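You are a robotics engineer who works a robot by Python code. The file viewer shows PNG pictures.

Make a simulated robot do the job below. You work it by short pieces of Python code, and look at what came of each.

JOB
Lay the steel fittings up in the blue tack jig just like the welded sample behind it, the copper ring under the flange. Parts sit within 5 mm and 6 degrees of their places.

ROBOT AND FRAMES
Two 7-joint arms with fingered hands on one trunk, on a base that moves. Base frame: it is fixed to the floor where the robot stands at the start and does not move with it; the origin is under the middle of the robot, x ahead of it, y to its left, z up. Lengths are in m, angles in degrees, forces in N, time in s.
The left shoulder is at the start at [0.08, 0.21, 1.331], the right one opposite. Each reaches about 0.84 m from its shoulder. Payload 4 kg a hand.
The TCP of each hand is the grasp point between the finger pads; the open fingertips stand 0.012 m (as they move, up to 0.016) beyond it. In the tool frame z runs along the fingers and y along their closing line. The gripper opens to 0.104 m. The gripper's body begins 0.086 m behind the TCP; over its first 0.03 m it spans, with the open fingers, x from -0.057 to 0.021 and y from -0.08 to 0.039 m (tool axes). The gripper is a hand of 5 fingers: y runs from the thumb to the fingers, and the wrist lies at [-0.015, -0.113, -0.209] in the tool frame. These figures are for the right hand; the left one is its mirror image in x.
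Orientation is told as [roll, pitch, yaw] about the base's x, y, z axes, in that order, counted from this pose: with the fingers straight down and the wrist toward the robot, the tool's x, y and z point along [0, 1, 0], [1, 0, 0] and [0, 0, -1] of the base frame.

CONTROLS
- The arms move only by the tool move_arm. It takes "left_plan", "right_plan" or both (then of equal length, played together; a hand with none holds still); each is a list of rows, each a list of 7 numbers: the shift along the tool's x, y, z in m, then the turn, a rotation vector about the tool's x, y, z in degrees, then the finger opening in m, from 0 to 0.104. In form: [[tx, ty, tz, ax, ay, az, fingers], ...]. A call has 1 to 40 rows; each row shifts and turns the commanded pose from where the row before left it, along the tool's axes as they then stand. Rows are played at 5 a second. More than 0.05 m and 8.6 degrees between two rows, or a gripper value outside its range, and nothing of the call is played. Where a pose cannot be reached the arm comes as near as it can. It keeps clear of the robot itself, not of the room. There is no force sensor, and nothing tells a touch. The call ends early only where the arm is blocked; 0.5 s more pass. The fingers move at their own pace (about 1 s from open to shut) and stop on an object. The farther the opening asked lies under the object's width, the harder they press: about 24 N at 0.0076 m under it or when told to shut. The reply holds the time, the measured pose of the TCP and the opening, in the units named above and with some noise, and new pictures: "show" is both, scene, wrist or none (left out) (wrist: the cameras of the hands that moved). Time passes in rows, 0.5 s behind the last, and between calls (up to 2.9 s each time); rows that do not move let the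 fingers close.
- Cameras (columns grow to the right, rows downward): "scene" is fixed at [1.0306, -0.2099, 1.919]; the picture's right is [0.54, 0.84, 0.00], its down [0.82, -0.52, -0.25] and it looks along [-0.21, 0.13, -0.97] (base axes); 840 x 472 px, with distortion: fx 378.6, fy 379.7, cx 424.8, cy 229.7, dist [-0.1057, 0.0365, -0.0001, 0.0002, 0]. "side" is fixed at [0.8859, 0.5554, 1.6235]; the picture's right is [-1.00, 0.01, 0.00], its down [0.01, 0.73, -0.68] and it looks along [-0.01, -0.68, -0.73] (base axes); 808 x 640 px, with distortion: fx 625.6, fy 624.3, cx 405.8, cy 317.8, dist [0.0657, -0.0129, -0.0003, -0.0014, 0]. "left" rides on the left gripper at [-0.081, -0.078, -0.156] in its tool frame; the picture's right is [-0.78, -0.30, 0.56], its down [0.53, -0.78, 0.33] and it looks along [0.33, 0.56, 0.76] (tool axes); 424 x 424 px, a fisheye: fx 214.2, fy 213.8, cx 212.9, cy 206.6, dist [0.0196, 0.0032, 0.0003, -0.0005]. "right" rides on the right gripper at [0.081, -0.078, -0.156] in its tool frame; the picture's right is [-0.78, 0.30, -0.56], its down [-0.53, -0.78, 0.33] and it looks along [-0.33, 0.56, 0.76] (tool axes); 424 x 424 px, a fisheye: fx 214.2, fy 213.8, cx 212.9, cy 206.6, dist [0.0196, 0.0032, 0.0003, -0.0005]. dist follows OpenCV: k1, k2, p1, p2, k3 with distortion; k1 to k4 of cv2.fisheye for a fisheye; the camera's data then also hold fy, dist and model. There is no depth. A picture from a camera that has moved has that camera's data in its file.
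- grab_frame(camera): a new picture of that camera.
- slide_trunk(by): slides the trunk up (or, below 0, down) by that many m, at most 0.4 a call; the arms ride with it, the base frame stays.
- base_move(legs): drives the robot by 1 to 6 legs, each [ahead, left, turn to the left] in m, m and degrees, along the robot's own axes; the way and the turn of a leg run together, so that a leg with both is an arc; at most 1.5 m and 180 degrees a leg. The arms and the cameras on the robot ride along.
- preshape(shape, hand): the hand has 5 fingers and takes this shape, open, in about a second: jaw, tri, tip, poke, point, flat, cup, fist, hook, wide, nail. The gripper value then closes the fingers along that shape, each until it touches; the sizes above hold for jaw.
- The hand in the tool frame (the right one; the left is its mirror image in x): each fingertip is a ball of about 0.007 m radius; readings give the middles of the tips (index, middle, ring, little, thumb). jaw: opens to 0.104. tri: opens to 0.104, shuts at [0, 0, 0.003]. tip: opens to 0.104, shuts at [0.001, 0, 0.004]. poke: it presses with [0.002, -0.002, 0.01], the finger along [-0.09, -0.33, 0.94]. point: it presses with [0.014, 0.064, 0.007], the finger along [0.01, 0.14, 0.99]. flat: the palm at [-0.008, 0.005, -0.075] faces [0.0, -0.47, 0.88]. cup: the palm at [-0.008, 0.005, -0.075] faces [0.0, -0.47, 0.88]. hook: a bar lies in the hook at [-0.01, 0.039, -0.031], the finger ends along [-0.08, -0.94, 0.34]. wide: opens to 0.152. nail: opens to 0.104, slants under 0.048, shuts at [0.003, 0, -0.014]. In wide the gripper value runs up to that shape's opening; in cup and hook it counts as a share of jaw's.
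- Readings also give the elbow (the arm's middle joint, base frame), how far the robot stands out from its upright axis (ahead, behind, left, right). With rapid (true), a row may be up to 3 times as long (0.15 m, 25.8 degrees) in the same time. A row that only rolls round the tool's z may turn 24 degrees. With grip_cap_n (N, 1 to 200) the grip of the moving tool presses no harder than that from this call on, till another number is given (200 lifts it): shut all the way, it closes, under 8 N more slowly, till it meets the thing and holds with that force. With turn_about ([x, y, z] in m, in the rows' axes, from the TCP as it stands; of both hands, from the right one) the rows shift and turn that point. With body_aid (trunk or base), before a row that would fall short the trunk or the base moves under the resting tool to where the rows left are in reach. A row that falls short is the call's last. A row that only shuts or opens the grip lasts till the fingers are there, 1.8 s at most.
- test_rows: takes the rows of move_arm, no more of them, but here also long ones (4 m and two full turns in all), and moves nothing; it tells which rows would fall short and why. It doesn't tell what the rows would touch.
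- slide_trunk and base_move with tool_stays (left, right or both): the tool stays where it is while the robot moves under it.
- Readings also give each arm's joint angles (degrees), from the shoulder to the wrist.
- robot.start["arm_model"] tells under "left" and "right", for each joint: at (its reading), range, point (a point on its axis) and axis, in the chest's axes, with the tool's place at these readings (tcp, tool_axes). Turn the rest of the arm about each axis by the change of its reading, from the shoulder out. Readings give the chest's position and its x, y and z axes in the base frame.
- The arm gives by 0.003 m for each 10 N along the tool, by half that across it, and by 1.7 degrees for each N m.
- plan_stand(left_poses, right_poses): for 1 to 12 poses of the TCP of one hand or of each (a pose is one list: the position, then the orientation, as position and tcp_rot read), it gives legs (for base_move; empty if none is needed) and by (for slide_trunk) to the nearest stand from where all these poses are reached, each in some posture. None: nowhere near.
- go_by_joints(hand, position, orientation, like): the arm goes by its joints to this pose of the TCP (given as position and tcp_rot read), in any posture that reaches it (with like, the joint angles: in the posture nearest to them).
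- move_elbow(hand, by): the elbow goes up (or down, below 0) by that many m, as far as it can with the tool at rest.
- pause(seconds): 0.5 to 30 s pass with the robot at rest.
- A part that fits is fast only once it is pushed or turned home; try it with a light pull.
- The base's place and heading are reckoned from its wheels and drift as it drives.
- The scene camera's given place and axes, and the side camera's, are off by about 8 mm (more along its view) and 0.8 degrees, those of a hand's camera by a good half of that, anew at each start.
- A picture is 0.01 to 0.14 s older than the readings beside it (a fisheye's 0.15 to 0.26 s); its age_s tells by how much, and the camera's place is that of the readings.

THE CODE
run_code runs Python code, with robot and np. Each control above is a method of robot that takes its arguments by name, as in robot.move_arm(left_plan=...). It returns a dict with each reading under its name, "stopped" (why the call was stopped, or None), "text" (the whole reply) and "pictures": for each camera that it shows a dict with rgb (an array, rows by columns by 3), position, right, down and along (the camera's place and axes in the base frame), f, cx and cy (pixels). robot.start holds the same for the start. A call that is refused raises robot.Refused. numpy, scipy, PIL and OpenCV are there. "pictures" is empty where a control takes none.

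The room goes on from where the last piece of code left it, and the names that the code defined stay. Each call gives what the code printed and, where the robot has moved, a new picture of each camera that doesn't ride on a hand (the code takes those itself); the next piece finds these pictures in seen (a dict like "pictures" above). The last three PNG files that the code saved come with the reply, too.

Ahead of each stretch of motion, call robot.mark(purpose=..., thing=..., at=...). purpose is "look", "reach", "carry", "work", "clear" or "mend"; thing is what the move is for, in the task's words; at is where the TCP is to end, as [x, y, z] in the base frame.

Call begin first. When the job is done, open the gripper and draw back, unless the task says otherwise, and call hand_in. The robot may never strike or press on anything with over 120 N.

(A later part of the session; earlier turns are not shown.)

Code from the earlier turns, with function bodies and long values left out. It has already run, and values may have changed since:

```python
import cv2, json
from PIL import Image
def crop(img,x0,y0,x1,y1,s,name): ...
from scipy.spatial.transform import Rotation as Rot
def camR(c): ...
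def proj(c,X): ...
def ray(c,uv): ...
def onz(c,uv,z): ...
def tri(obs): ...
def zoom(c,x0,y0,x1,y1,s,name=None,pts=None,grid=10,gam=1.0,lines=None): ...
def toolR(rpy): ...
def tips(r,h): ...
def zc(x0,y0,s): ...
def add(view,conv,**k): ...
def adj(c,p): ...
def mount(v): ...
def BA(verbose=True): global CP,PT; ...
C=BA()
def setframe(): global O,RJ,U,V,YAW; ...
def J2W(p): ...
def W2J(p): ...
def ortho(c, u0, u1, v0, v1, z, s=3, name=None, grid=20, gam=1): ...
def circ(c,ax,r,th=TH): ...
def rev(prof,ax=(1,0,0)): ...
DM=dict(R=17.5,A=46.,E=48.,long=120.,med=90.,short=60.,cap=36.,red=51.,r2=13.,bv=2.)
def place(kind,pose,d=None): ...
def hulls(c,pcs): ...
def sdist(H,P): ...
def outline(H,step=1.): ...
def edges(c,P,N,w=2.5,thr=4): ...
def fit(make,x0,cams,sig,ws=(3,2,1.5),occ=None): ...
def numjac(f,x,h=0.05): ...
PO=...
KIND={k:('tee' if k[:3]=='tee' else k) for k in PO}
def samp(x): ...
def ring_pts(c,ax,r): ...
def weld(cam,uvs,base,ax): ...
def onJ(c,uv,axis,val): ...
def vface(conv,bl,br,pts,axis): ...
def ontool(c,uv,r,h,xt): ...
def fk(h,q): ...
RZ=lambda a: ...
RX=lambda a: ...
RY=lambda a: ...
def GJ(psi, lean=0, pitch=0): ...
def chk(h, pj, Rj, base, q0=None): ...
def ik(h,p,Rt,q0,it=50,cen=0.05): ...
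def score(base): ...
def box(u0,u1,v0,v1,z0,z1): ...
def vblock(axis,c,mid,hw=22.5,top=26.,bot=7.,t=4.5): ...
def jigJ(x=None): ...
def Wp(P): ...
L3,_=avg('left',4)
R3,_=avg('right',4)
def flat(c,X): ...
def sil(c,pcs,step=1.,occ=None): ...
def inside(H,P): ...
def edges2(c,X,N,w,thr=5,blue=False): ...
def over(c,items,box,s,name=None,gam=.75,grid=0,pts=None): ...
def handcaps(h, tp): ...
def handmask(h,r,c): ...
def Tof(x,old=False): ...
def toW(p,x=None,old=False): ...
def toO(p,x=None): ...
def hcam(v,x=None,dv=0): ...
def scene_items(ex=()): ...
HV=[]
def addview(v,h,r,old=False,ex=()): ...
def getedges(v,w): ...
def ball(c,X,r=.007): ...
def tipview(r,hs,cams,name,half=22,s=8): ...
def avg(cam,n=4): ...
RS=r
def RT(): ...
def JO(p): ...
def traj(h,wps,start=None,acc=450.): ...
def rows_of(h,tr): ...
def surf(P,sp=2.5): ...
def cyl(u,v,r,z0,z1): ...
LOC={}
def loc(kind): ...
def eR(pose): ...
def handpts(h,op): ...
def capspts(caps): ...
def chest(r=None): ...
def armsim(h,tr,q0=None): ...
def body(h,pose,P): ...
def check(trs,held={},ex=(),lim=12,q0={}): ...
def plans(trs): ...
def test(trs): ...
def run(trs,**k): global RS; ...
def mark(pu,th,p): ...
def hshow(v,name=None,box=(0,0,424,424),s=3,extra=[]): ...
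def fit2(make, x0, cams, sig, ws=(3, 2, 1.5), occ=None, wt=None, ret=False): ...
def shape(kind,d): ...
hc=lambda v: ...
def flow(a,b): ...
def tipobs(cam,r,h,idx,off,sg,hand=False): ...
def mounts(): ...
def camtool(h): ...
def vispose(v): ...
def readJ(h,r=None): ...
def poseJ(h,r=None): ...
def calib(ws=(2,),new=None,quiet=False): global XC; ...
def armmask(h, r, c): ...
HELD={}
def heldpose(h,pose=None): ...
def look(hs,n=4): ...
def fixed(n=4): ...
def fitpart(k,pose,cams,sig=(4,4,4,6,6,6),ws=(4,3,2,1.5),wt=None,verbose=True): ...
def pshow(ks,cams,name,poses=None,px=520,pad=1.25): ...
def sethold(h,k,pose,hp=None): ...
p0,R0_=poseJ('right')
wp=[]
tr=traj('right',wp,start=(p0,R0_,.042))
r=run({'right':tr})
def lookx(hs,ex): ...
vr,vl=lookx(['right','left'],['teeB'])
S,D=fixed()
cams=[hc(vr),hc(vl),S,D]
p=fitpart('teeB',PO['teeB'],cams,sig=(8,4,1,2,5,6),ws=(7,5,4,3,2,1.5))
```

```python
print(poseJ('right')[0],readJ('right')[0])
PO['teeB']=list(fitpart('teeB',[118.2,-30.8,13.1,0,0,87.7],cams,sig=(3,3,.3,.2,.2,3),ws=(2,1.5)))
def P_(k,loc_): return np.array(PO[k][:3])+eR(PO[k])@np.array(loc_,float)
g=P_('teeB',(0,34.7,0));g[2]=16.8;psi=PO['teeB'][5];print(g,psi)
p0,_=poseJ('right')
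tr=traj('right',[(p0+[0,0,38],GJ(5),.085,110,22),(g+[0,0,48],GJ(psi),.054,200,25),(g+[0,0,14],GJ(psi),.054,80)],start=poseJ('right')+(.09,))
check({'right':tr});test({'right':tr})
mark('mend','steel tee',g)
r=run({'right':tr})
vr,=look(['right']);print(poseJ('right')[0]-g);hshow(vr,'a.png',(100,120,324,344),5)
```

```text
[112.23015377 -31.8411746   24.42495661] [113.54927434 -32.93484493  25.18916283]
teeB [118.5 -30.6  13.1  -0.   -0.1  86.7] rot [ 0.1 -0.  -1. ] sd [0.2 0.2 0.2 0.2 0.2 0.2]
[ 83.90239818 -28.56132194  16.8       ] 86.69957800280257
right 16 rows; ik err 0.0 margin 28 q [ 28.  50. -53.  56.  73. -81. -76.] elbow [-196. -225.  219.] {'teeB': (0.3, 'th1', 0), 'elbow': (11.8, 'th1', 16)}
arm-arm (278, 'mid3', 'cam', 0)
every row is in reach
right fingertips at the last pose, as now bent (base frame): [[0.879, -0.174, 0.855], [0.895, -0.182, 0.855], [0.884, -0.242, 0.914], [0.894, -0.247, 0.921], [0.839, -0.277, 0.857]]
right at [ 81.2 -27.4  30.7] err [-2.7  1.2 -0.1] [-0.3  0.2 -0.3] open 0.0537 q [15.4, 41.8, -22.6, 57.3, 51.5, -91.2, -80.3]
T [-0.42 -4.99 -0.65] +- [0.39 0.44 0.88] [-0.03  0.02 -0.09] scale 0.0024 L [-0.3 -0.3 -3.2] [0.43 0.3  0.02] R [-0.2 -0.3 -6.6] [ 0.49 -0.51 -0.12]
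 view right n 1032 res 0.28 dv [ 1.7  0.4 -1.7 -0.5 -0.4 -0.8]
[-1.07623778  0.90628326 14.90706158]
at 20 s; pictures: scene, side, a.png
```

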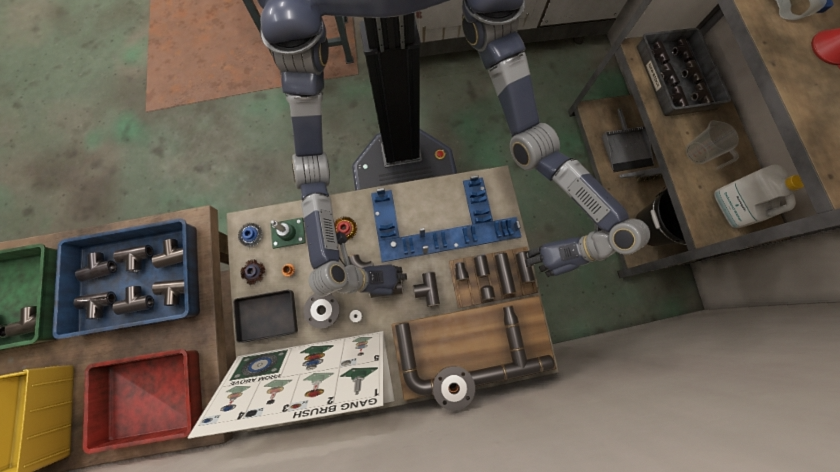

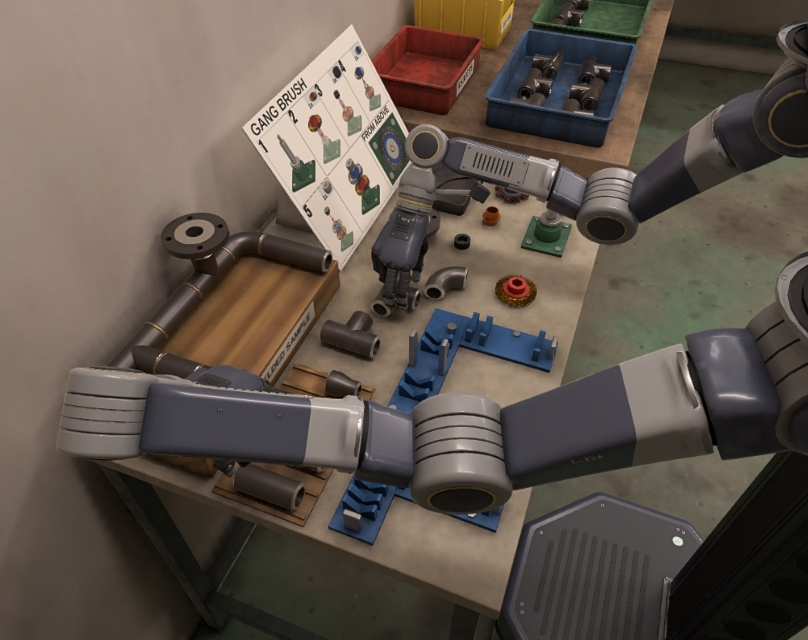

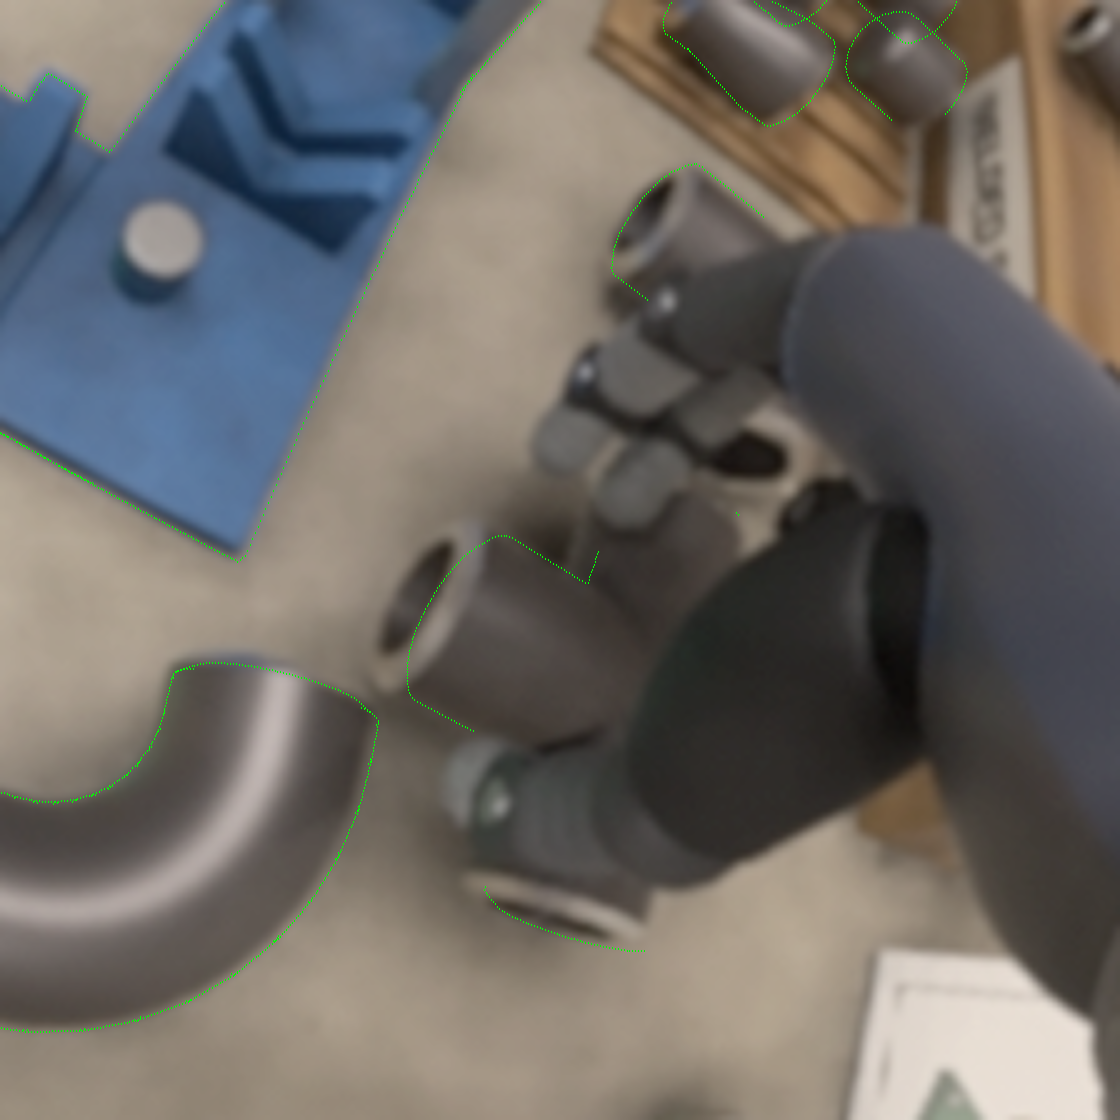

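```python
HV[:]=[v for v in HV if v is not vr]
vr,vl=lookx(['right','left'],['teeB']);S,D=fixed();cams=[hc(vr),hc(vl),S,D]
PO['teeB']=list(fitpart('teeB',[113.5,-30.3,13.1,0,0,86.7],cams,sig=(5,3,.3,.3,.3,3),ws=(5,4,3,2,1.5)));pshow(['teeB'],cams,'a.png',px=600)
print(poseJ('right')[0],P_('teeB',(0,34.7,0)))
```

```text
T [-0.44 -5.01 -0.7 ] +- [0.39 0.44 0.87] [-0.03  0.02 -0.08] scale 0.0025 L [-0.3 -0.3 -3.3] [0.42 0.3  0.02] R [-0.2 -0.3 -6.6] [ 0.49 -0.53 -0.11]
 view right n 978 res 0.27 dv [ 1.7  0.4 -1.7 -0.6 -0.4 -0.7]
 view left n 1111 res 0.21 dv [-0.1 -0.3 -0.1 -0.1 -0.  -0. ]
teeB [112.  -30.   13.2  -0.1  -0.1  86.3] rot [ 0.1 -0.1 -0.4] sd [0.2 0.2 0.2 0.3 0.3 0.5]
[ 82.84397491 -27.64919012  31.7286653 ] [ 77.40582924 -27.80175338  13.18549046]
at 20 s; pictures: a.png
```

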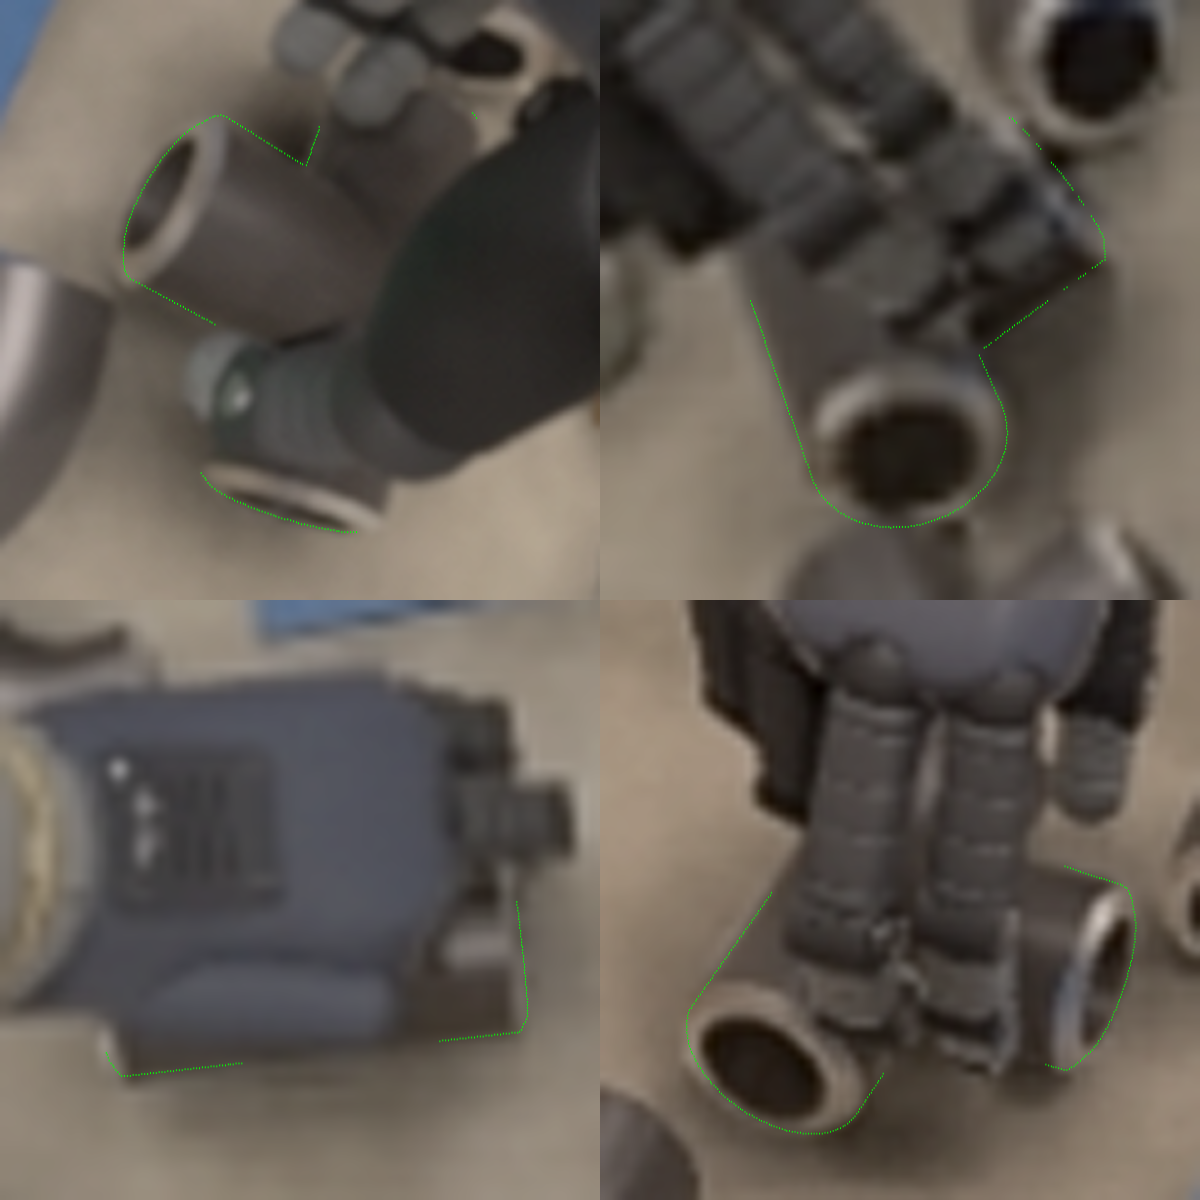

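```python
g=P_('teeB',(0,34.7,0));g[2]=16.6;psi=PO['teeB'][5]
tr=traj('right',[(g+[0,0,9],GJ(psi),.052,50,6),(g,GJ(psi),.050,40)])
check({'right':tr})
tr+=[tr[-1][:2]+(.026,)]*2
mark('reach','steel tee',g)
r=run({'right':tr});print(r['right_fingertips'])
vr,vl=lookx(['right','left'],['teeB']);S,D=fixed();cams=[hc(vr),hc(vl),S,D]
p=fitpart('teeB',PO['teeB'],cams,sig=(3,3,2,3,3,3),ws=(3,2,1.5));pshow(['teeB'],cams,'a.png',{'teeB':p},px=600);print(poseJ('right')[0]-g)
```

```text
right 3 rows; ik err 0.0 margin 25 q [ 23.  43. -39.  57.  62. -85. -78.] elbow [-209. -197.  193.] {'elbow': (2.6, 'th1', 3), 'teeB': (-2.1, 'mid1', 0), 'table': (8.9, 'idx1', 3)}
arm-arm (316, 'upper', 'upper', 0)
right at [ 76.8 -27.4  15.3] err [-0.6  0.4 -1.3] [-0.4  0.3  0.1] open 0.0317 q [15.6, 40.1, -22.7, 57.0, 50.9, -89.7, -81.6]
[[0.0093, 0.0238, 0.0041], [-0.0079, 0.0233, 0.003], [-0.025, -0.0077, -0.0608], [-0.0354, -0.0072, -0.0674], [0.0, -0.0228, 0.0023]]
T [-0.54 -4.99 -0.77] +- [0.35 0.37 0.83] [-0.04  0.   -0.06] scale 0.0028 L [-0.3 -0.3 -3.3] [0.41 0.29 0.01] R [-0.3 -0.1 -6.7] [ 0.47 -0.55 -0.1 ]
 view right n 1141 res 0.23 dv [ 0.3  0.4 -0.1 -0.5 -0.2  0.5]
 view left n 1086 res 0.21 dv [-0.1 -0.5 -0.1 -0.2 -0.  -0. ]
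teeB [111.9 -29.8  14.   -2.7  -1.3  86.7] rot [ 1.  -2.7  0.4] sd [0.2 0.2 0.5 0.9 1.7 0.5]
[ 0.13051418 -0.81298417 -1.61859648]
at 23 s; pictures: scene, side, a.png
```

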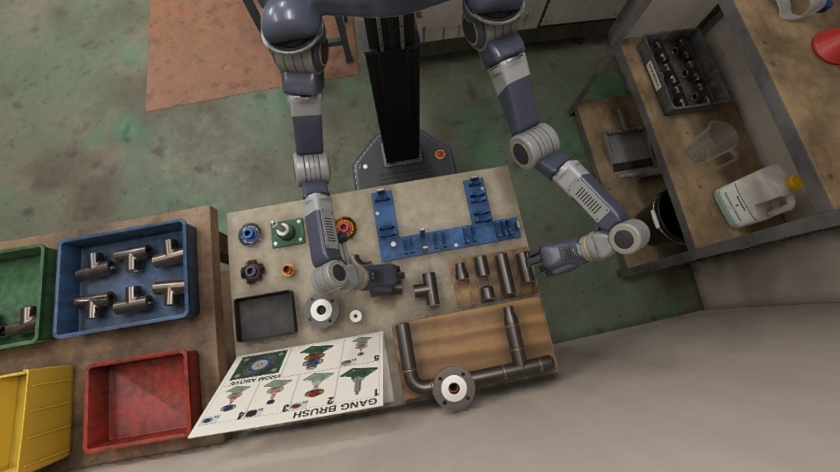

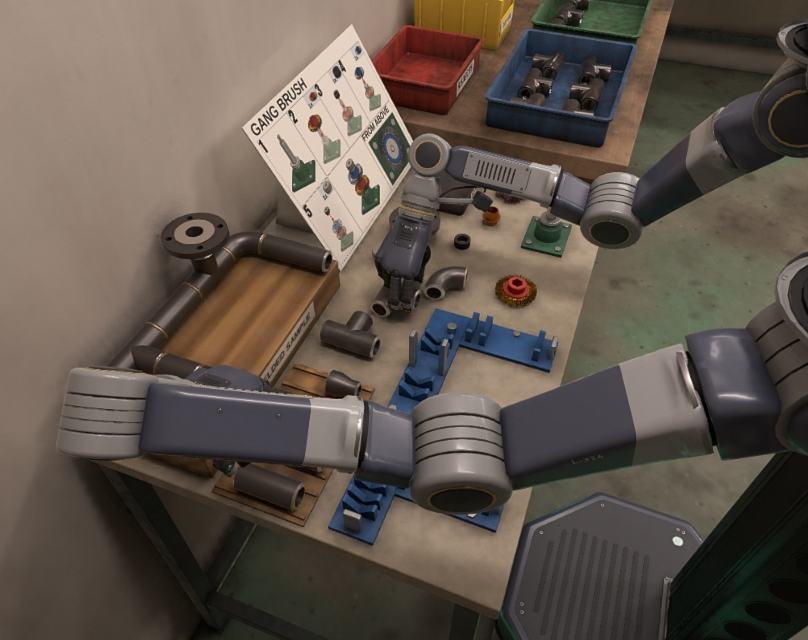

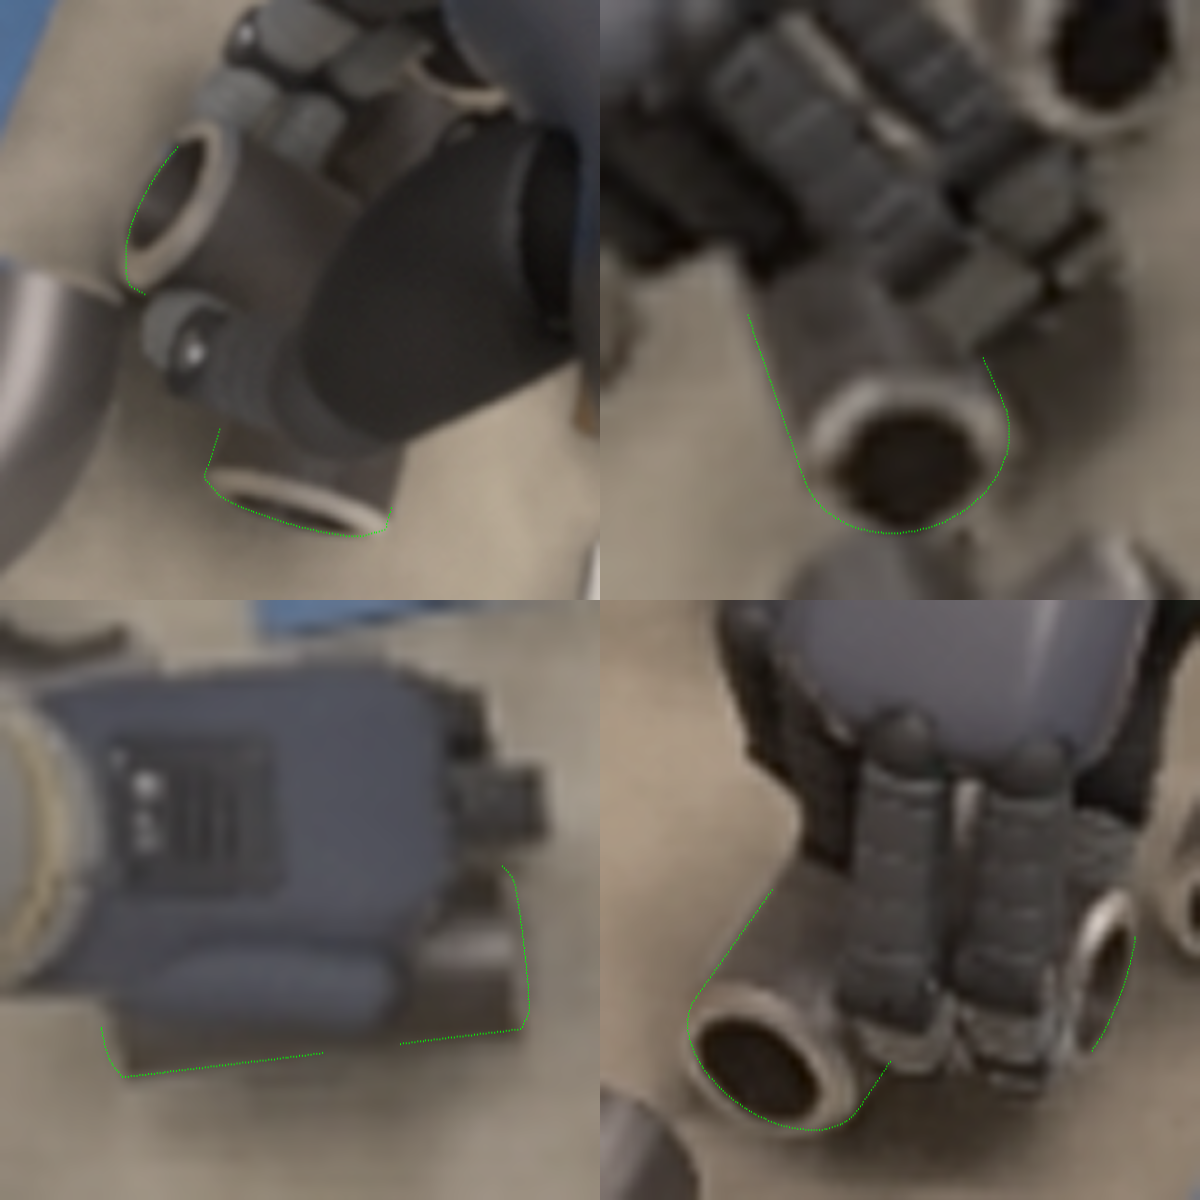

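```python
p0,R0_=poseJ('right');sethold('right','teeB',PO['teeB'])
mark('carry','steel tee',(-35,285,37))
r=run({'right':traj('right',[(p0+[0,0,30],R0_,.026,60)])});print(r['right_fingertips'])
vr,vl=look(['right','left']);S,D=fixed();cams=[hc(vr),hc(vl),S,D]
p=fitpart('teeB',heldpose('right'),cams,sig=(4,3,5,5,12,4),ws=(6,4,3,2,1.5));pshow(['teeB'],cams,'a.png',{'teeB':p},px=600);print(poseJ('right')[0],heldpose('right').round(1))
```

```text
right at [ 77.3 -28.6  46.6] err [-0.2  0.   1.7] [ 0.4 -0.4  0. ] open 0.0305 q [16.0, 41.2, -22.1, 61.3, 51.5, -93.5, -78.5]
[[0.0082, 0.0239, 0.0047], [-0.0094, 0.0211, 0.0026], [-0.0244, -0.0045, -0.0655], [-0.0366, -0.0047, -0.071], [-0.0005, -0.0219, 0.0033]]
T [-0.63 -5.05 -0.84] +- [0.33 0.34 0.81] [-0.04  0.01 -0.04] scale 0.003 L [-0.3 -0.3 -3.4] [0.41 0.29 0.02] R [-0.2 -0.  -6.6] [ 0.49 -0.55 -0.1 ]
 view right n 1134 res 0.26 dv [ 0.2  0.2  0.9  0.7 -0.3  0.1]
 view left n 1100 res 0.22 dv [-0.1 -0.3 -0.3 -0.2 -0.   0. ]
teeB [108.9 -26.7  41.8   0.   -2.2  87.8] rot [1.7 0.4 1.5] sd [0.3 0.2 0.9 1.7 2.9 1. ]
[ 78.46384752 -28.56075965  46.0206703 ] [113.  -30.   44.5  -0.4  -0.5  86.3]
at 24 s; pictures: scene, side, a.png
```

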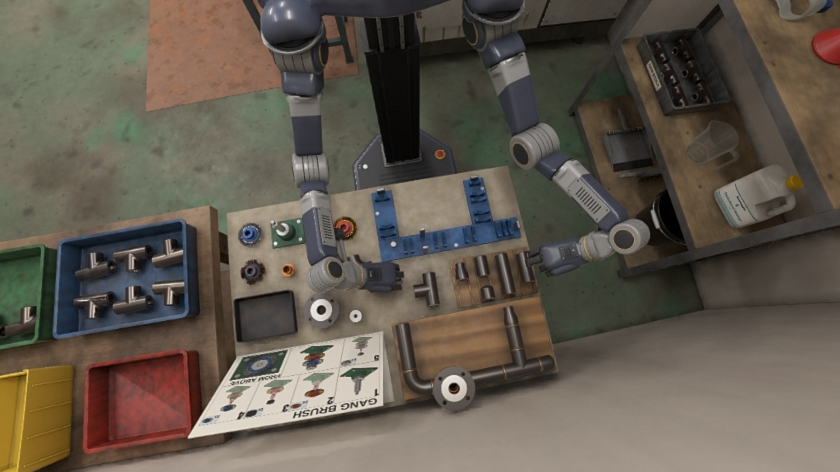

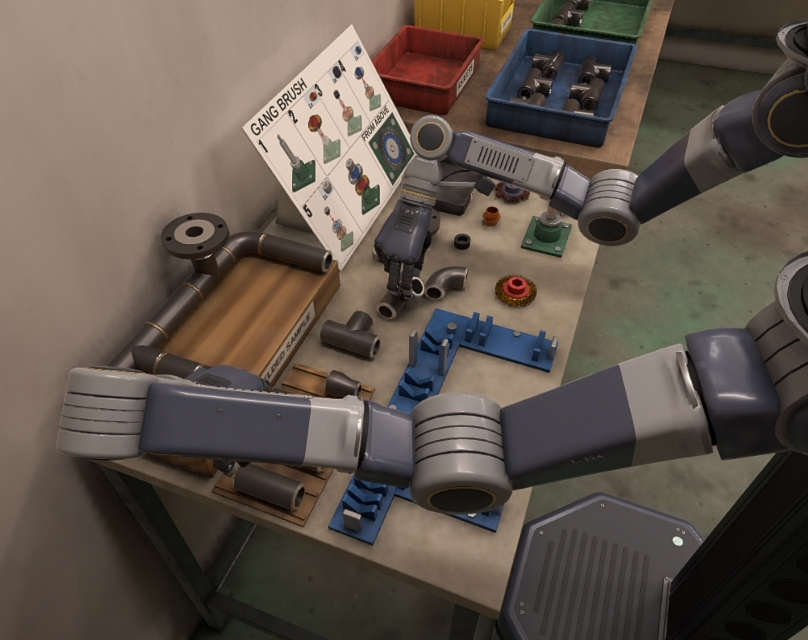

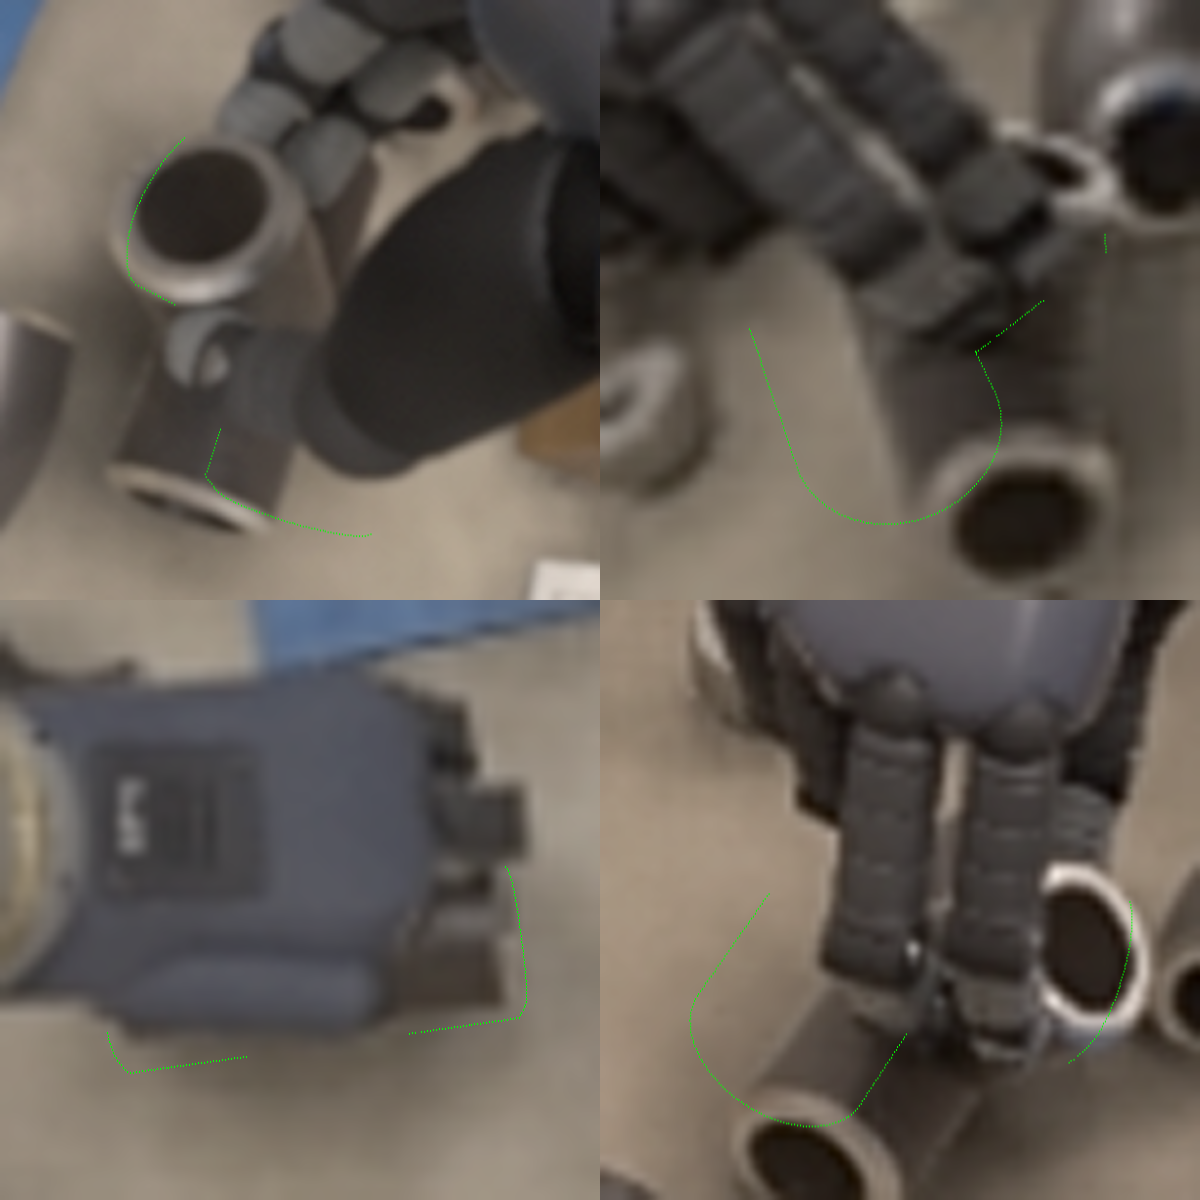

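```python
HELD.clear()
p=fitpart('teeB',[97,-29,15,55,0,86.5],cams,sig=(6,3,5,4,15,4),ws=(6,5,4,3,2,1.5));pshow(['teeB'],cams,'a.png',{'teeB':p},px=600)
PO['teeB']=list(p);hp,hR=poseJ('right')
for t in np.array(RS['right_fingertips'])[[0,1,4]]*1000: 
    q=eR(p).T@(hp+hR@t-p[:3]);print(q.round(1),np.hypot(q[0],q[2]).round(1))
```

```text
teeB [100.6 -26.7  16.2  49.5  -3.6  88.2] rot [ 3.3 -5.6  1.5] sd [0.3 0.2 0.4 0.5 0.4 0.4]
[23.1 37.2 -7. ] 24.1
[19.9 27.6  7.9] 21.4
[-22.8  35.7   1.3] 22.8
at 24 s; pictures: a.png
```

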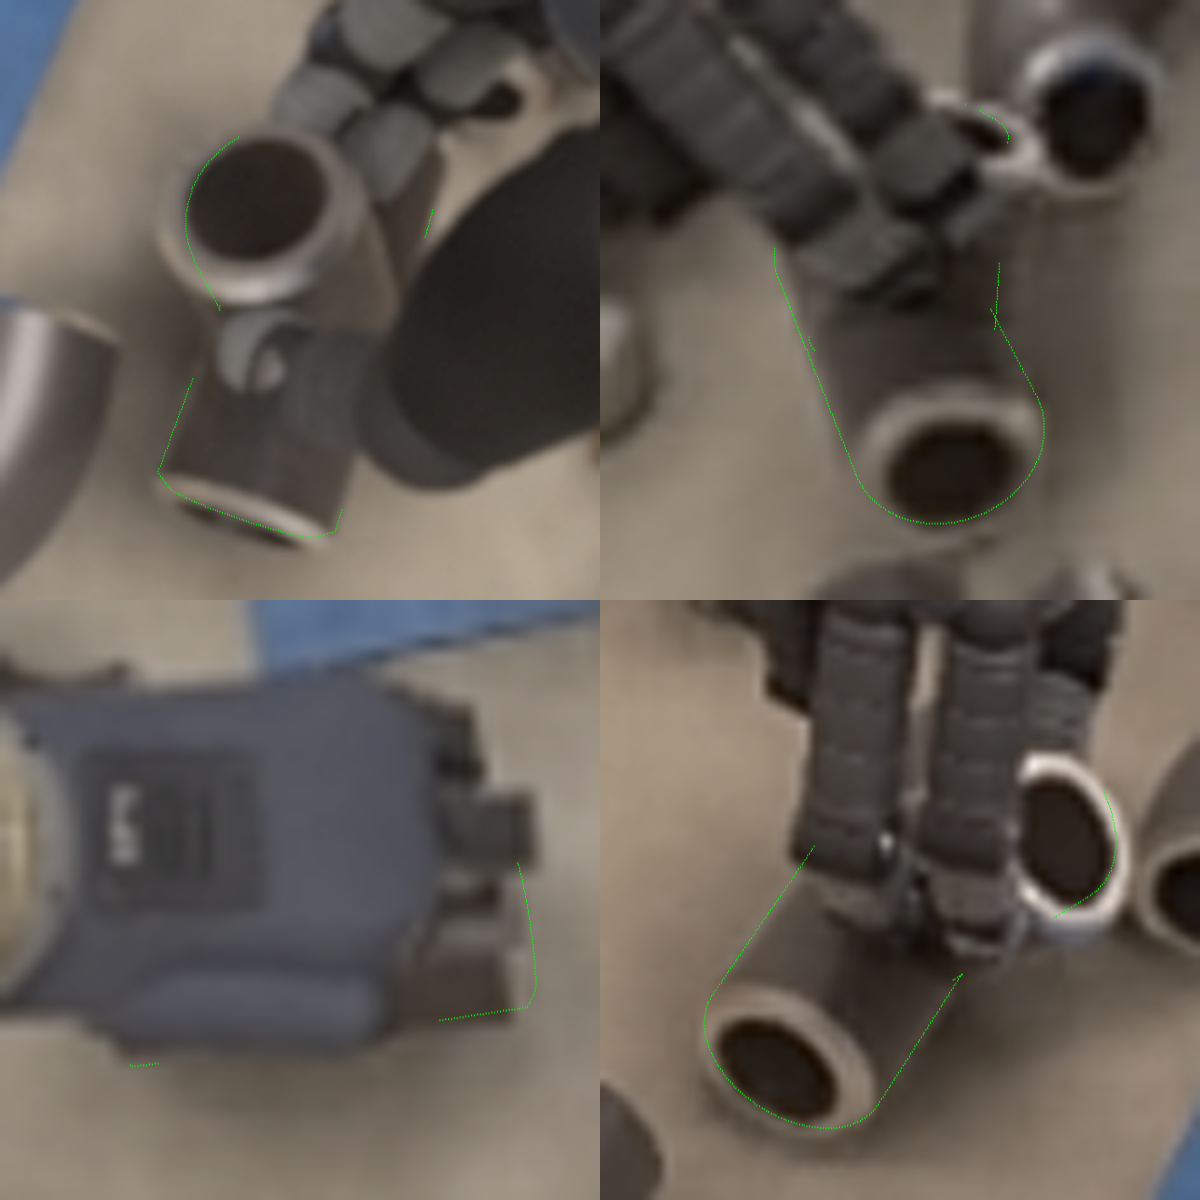

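```python
DM['rb']=13.
def ends(kind,d):
    rb=d['rb']
    if kind in('long','med','short'):h=d[kind]/2;return [((h,0,0),(1,0,0),rb),((-h,0,0),(-1,0,0),rb)]
    if kind=='tee':h=d['A'];return [((h,0,0),(1,0,0),rb),((-h,0,0),(-1,0,0),rb),((0,h,0),(0,1,0),rb)]
    if kind=='elbow':h=d['E'];return [((h,0,0),(1,0,0),rb),((0,h,0),(0,1,0),rb)]
    if kind=='cap':return [((-d['cap']/2,0,0),(-1,0,0),rb)]
    if kind=='red':h=d['red']/2;return [((-h,0,0),(-1,0,0),rb),((h,0,0),(1,0,0),d.get('rb2',8.8))]
    if kind=='flange':return [((0,0,0),(0,0,1),rb)]
    return []
TB=np.linspace(0,2*np.pi,60,endpoint=False)
def fitpart(k,pose,cams,sig=(4,4,4,6,6,6),ws=(4,3,2,1.5),wt=None,verbose=True,free=(),fs=2):
    pose=np.array(pose,float);R0=eR(pose);kind=KIND[k];sig=np.r_[sig,[fs]*len(free)].astype(float)
    x0=np.r_[pose[:3],0,0,0,[DM[a] for a in free]];x=x0.copy()
    Rx=lambda x:Rot.from_rotvec(np.radians(x[3:6])).as_matrix()@R0
    def mk(x):
        d=dict(DM);d.update(zip(free,x[6:]));R=Rx(x);f=lambda p:J2W((np.array(p,float)@R.T+x[:3])/1000)
        return [f(p) for p in shape(kind,d)],[(f(c),RJ@R@np.array(n,float),f(circ(c,n,r,TB))) for c,n,r in ends(kind,d)]
    oc=[p for j,it in scene_items([k]+[x[0] for x in HELD.values()]).items() for p in it]+[J2W(b/1000) for b in(box(20.5,29,92.3,104.3,0,74),box(-28.5,-20.5,92.3,104.3,0,74))]
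    cen=J2W(pose[:3]/1000)
    for w in ws:
        pcs,bs=mk(x);Vv=np.vstack(pcs);pert=[mk(x+.05*np.eye(len(x))[j]) for j in range(len(x))];dV=[(np.vstack(q[0])-Vv)/.05 for q in pert]
        A=[];B=[];W=[]
        for ci,c in enumerate(cams):
            wc=wt[ci] if wt else 1
            o2=[o for o in oc if np.linalg.norm(o.mean(0)-c['position'])<np.linalg.norm(cen-c['position'])+.01]
            X,N=sil(c,pcs,1.,occ=o2)
            for bi,(bc,bn,bp) in enumerate(bs):
                v=c['position']-bc;cs=bn@v/np.linalg.norm(v)
                if cs>-.45 and len(X): keep=~(((X-bc)@bn>-.004)&(np.linalg.norm(X-bc,axis=1)<.021));X,N=X[keep],N[keep]
                if cs<.22: continue
                p=proj(c,bp);e=np.roll(p,-1,0)-np.roll(p,1,0);n=np.c_[e[:,1],-e[:,0]];n/=np.linalg.norm(n,axis=1)[:,None];n*=np.sign(((p-p.mean(0))*n).sum(1))[:,None]
                H_,W_=c['rgb'].shape[:2];ok=(p>4).all(1)&(p[:,0]<W_-5)&(p[:,1]<H_-5)
                if c.get('mask') is not None: ok[ok]&=c['mask'][p[ok,1].round().astype(int),p[ok,0].round().astype(int)]==0
                if o2: ok&=~inside([cv2.convexHull(flat(c,o).astype(np.float32))[:,0] for o in o2],flat(c,bp))
                if ok.sum()<5: continue
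                im=c['rgb'].astype(np.float32).mean(2);t=np.arange(-w,w+.01,.125);q=p[:,None]+t[None,:,None]*n[:,None]
                smp=lambda q:cv2.remap(im,q[...,0].astype(np.float32),q[...,1].astype(np.float32),cv2.INTER_CUBIC)
                g=smp(q+.6*n[:,None])-smp(q-.6*n[:,None]);i=(g*np.exp(-(t/w/1.5)**2)).argmax(1);gm=g[np.arange(60),i];ok&=(gm>6)&(i>0)&(i<len(t)-1)
                B.append(-t[i][ok]);W.append(np.clip(gm[ok]/25,.2,1)*wc*min(1,np.sqrt(np.linalg.norm(e,axis=1).mean()/2)))
                A.append(np.array([((proj(c,q_[1][bi][2])-p)*n).sum(1)/.05 for q_ in pert]).T[ok])
            if len(X)<3: continue
            X,N,e,wg=edges2(c,X,N,w)
            if len(X)<3: continue
            ar=np.arange(len(X));d=np.linalg.norm(X[:,None]-Vv[None],axis=2);i=d.argmin(1)
            ex=d[ar,i][:,None]+d-np.linalg.norm(Vv[i][:,None]-Vv[None],axis=2);ex[ar,i]=9;j=ex.argmin(1);f=(d[ar,i]/(d[ar,i]+d[ar,j]+1e-9))[:,None]
            p=proj(c,X);B.append(((p-e)*N).sum(1));W.append(wg*wc)
            A.append(np.array([((proj(c,X+.05*(g[i]*(1-f)+g[j]*f))-p)*N).sum(1)/.05 for g in dV]).T)
        A=np.vstack(A);B=np.concatenate(B);W=np.concatenate(W);dx=np.zeros(len(x))
        for it in range(15):
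            rr=(B+A@dx)*W/(.25*w+.15);ww=(W/.5)**2/(1+rr**2)/3
            H=A.T@(A*ww[:,None])+np.diag(1/sig**2);dx=-np.linalg.solve(H,A.T@(ww*B)+(x-x0)/sig**2)
        x=x+dx
    out=np.r_[x[:3],Rot.from_matrix(Rx(x)).as_euler('xyz',degrees=True)]
    if verbose:print(k,out.round(1),'rot',x[3:6].round(1),dict(zip(free,x[6:].round(1))) or '','sd',np.sqrt(np.diag(np.linalg.inv(H))).round(1),'res',np.median(np.abs(B+A@dx)).round(2))
    return out
def pshow(ks,cams,name,poses=None,px=520,pad=1.25):
    ims=[]
    for c in cams:
        ps=[np.array((poses or {}).get(k,PO[k]),float) for k in ks];its=[place(KIND[k],p) for k,p in zip(ks,ps)];p=proj(c,np.vstack([q for it in its for q in it]));H,W=c['rgb'].shape[:2]
        m=(p.min(0)+p.max(0))/2;hf=int(min(max((p.max(0)-p.min(0)).max()/2*pad+3,12),min(H,W)/2));m=np.clip(m,hf,np.array([W,H])-hf).astype(int)
        for k,q in zip(ks,ps):
            for bc,n,r_ in ends(KIND[k],DM):
                f=lambda p:J2W((np.array(p,float)@eR(q).T+q[:3])/1000)
                if (RJ@eR(q)@n)@(c['position']-f(bc))>0: its.append([f(circ(bc,n,r_))])
        s=max(1,int(np.ceil(px/2/hf)));ims.append(cv2.resize(over(c,its,(m[0]-hf,m[1]-hf,m[0]+hf,m[1]+hf),s),(px,px),interpolation=cv2.INTER_AREA))
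    while len(ims)>3 and len(ims)%2: ims.append(ims[0]*0)
    Image.fromarray(np.hstack(ims) if len(ims)<=3 else np.vstack([np.hstack(ims[:len(ims)//2]),np.hstack(ims[len(ims)//2:])])).save(name)
old=[C['S'],C['D'],hc(L3),hc(R3)]+[hc(v) for v in HV[6:8]]
for k,fr in(('teeA',('rb','A','R')),('elbow',('rb','E','es')),('long',('rb','long')),('med',('rb','med')),('short',('rb','short')),('red',('red',)),('cap',('cap',))):
    sv=PO['teeB'];PO['teeB']=[154.2,-31.9,13,0,0,89.7];fitpart(k,PO[k],old,sig=(3,3,1,.3,3 if k=='red' else .3,3),ws=(2,1.5),free=fr);PO['teeB']=sv
p=fitpart('teeB',[100.6,-27.5,17,43,-2,87],cams,sig=(6,3,5,4,15,4),ws=(5,4,3,2,1.5));pshow(['teeB'],cams,'a.png',{'teeB':p},px=600)
```

```text
teeA [136.3  94.9  11.8   0.1  -0.2 178.1] rot [-0.1  0.2  0.1] {'rb': np.float64(12.7), 'A': np.float64(47.7), 'R': np.float64(18.5)} sd [0.1 0.1 0.2 0.3 0.2 0.1 0.3 0.2 0.1] res 0.16
elbow [  51.5 -103.9   12.4   -0.1    0.1   98.5] rot [-0.1 -0.1  0.1] {'rb': np.float64(12.6), 'E': np.float64(49.9), 'es': np.float64(11.4)} sd [0.2 0.2 0.3 0.3 0.3 0.3 0.2 0.2 0.4] res 0.18
long [133.7 312.6  16.    0.    0.    0.1] rot [0.  0.  0.1] {'rb': np.float64(12.9), 'long': np.float64(121.1)} sd [0.6 0.1 0.3 0.3 0.3 0.2 0.3 1.1] res 0.22
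med [124.7 374.2  16.   -0.    0.    0.2] rot [-0.   0.   0.2] {'rb': np.float64(13.2), 'med': np.float64(89.7)} sd [0.6 0.2 0.4 0.3 0.3 0.3 0.3 1.1] res 0.14
short [ 99.  250.9  17.2   0.    0.   -0.2] rot [ 0.   0.  -0.2] {'rb': np.float64(12.8), 'short': np.float64(60.4)} sd [0.6 0.2 0.4 0.3 0.3 0.5 0.3 1.2] res 0.25
red [ 102.6  188.8   16.3   -0.     1.  -179.4] rot [0.  1.  0.1] {'red': np.float64(48.9)} sd [0.4 0.2 0.3 0.3 1.  0.7 0.8] res 0.23
cap [ 175.   251.    16.7   -0.    -0.  -179.8] rot [0.  0.  0.2] {'cap': np.float64(40.9)} sd [0.4 0.3 0.5 0.3 0.3 1.8 0.6] res 0.23
teeB [101.7 -28.8  13.2  41.9   0.8  85.7] rot [-2.9 -0.9 -1.4]  sd [0.2 0.7 0.3 0.8 0.4 0.5] res 0.24
at 24 s; pictures: a.png
```

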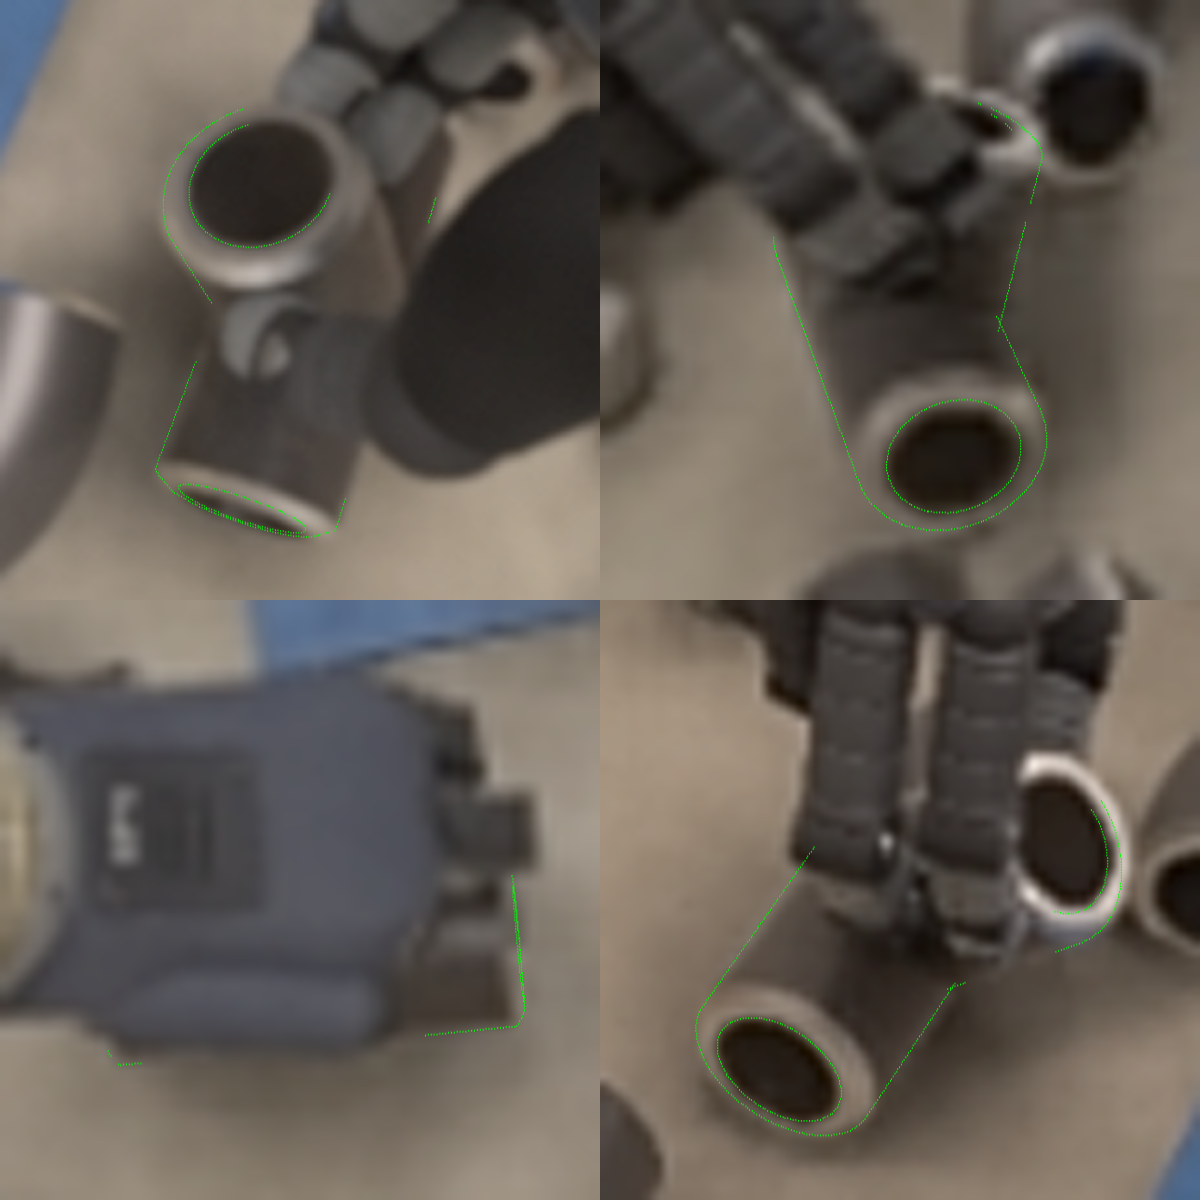

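```python
DM.update(rb=12.8,A=47.6,E=49.8,es=11.,long=120.,med=89.7,short=60.,red=49.5,cap=40.7);LOC.clear()
PO['teeB']=list(p);PO['elbow']=[51.5,-103.9,12.8,0,0,98.5]
def tipsin(h,pose):
    hp,hR=poseJ(h)
    for t in np.array(RS[h+'_fingertips'])[[0,1,4]]*1000: print('  tip in part',(eR(pose).T@(hp+hR@t-np.array(pose[:3]))).round(1))
tipsin('right',p)
p0,R0_=poseJ('right');d=np.array([.997,-.075,0])
wp=[(p0+d*a+[0,0,b],R0_,.026,30,5) for a,b in((11,2),(23,3),(39,2))]
tr=traj('right',wp);check({'right':tr},ex=['teeB'])
mark('work','steel tee',wp[-1][0])
r=run({'right':tr});print(r['right_fingertips'])
vr,vl=lookx(['right','left'],['teeB']);S,D=fixed();cams=[hc(vr),hc(vl),S,D]
p=fitpart('teeB',[117,-30,13.2,88,0,86],cams,sig=(8,3,1,1,20,4),ws=(7,5,4,3,2,1.5));pshow(['teeB'],cams,'a.png',{'teeB':p},px=600);tipsin('right',p)
```

```text
tip in part [21.9 42.6 -0. ]
  tip in part [19.3 30.9 13.3]
  tip in part [-23.8  36.1   6.7]
right 7 rows; ik err 0.0 margin 23 q [ 23.  55. -50.  47.  75. -81. -78.] elbow [-167. -217.  241.] {}
arm-arm (316, 'upper', 'upper', 0)
right at [118.1 -32.9  52.7] err [ 0.7 -1.4  4.7] [0.2 0.1 0.1] open 0.0304 q [13.1, 49.7, -21.0, 47.7, 53.0, -90.5, -82.4]
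[[0.0093, 0.0252, 0.0036], [-0.0086, 0.017, 0.0019], [-0.0252, -0.004, -0.0655], [-0.0366, -0.0047, -0.071], [0.0007, -0.0201, 0.0029]]
T [-0.49 -5.03 -0.85] +- [0.32 0.33 0.8 ] [-0.03  0.   -0.05] scale 0.0029 L [-0.3 -0.3 -3.5] [0.41 0.3  0.01] R [-0.3 -0.1 -6.6] [ 0.48 -0.54 -0.09]
 view right n 899 res 0.28 dv [-0.8 -0.8 -0.8 -0.7  0.7 -0.1]
 view left n 1130 res 0.21 dv [-0.3 -0.2 -1.  -0.8 -0.1 -0.2]
teeB [113.7 -30.   13.1  78.    0.7  85.5] rot [ -1.5 -10.   -0.4]  sd [0.1 0.3 0.2 0.4 0.3 0.2] res 0.24
  tip in part [22.5 35.8  2. ]
  tip in part [14.6 33.6 19.9]
  tip in part [-22.7  33.8  11.1]
at 26 s; pictures: scene, side, a.png
```

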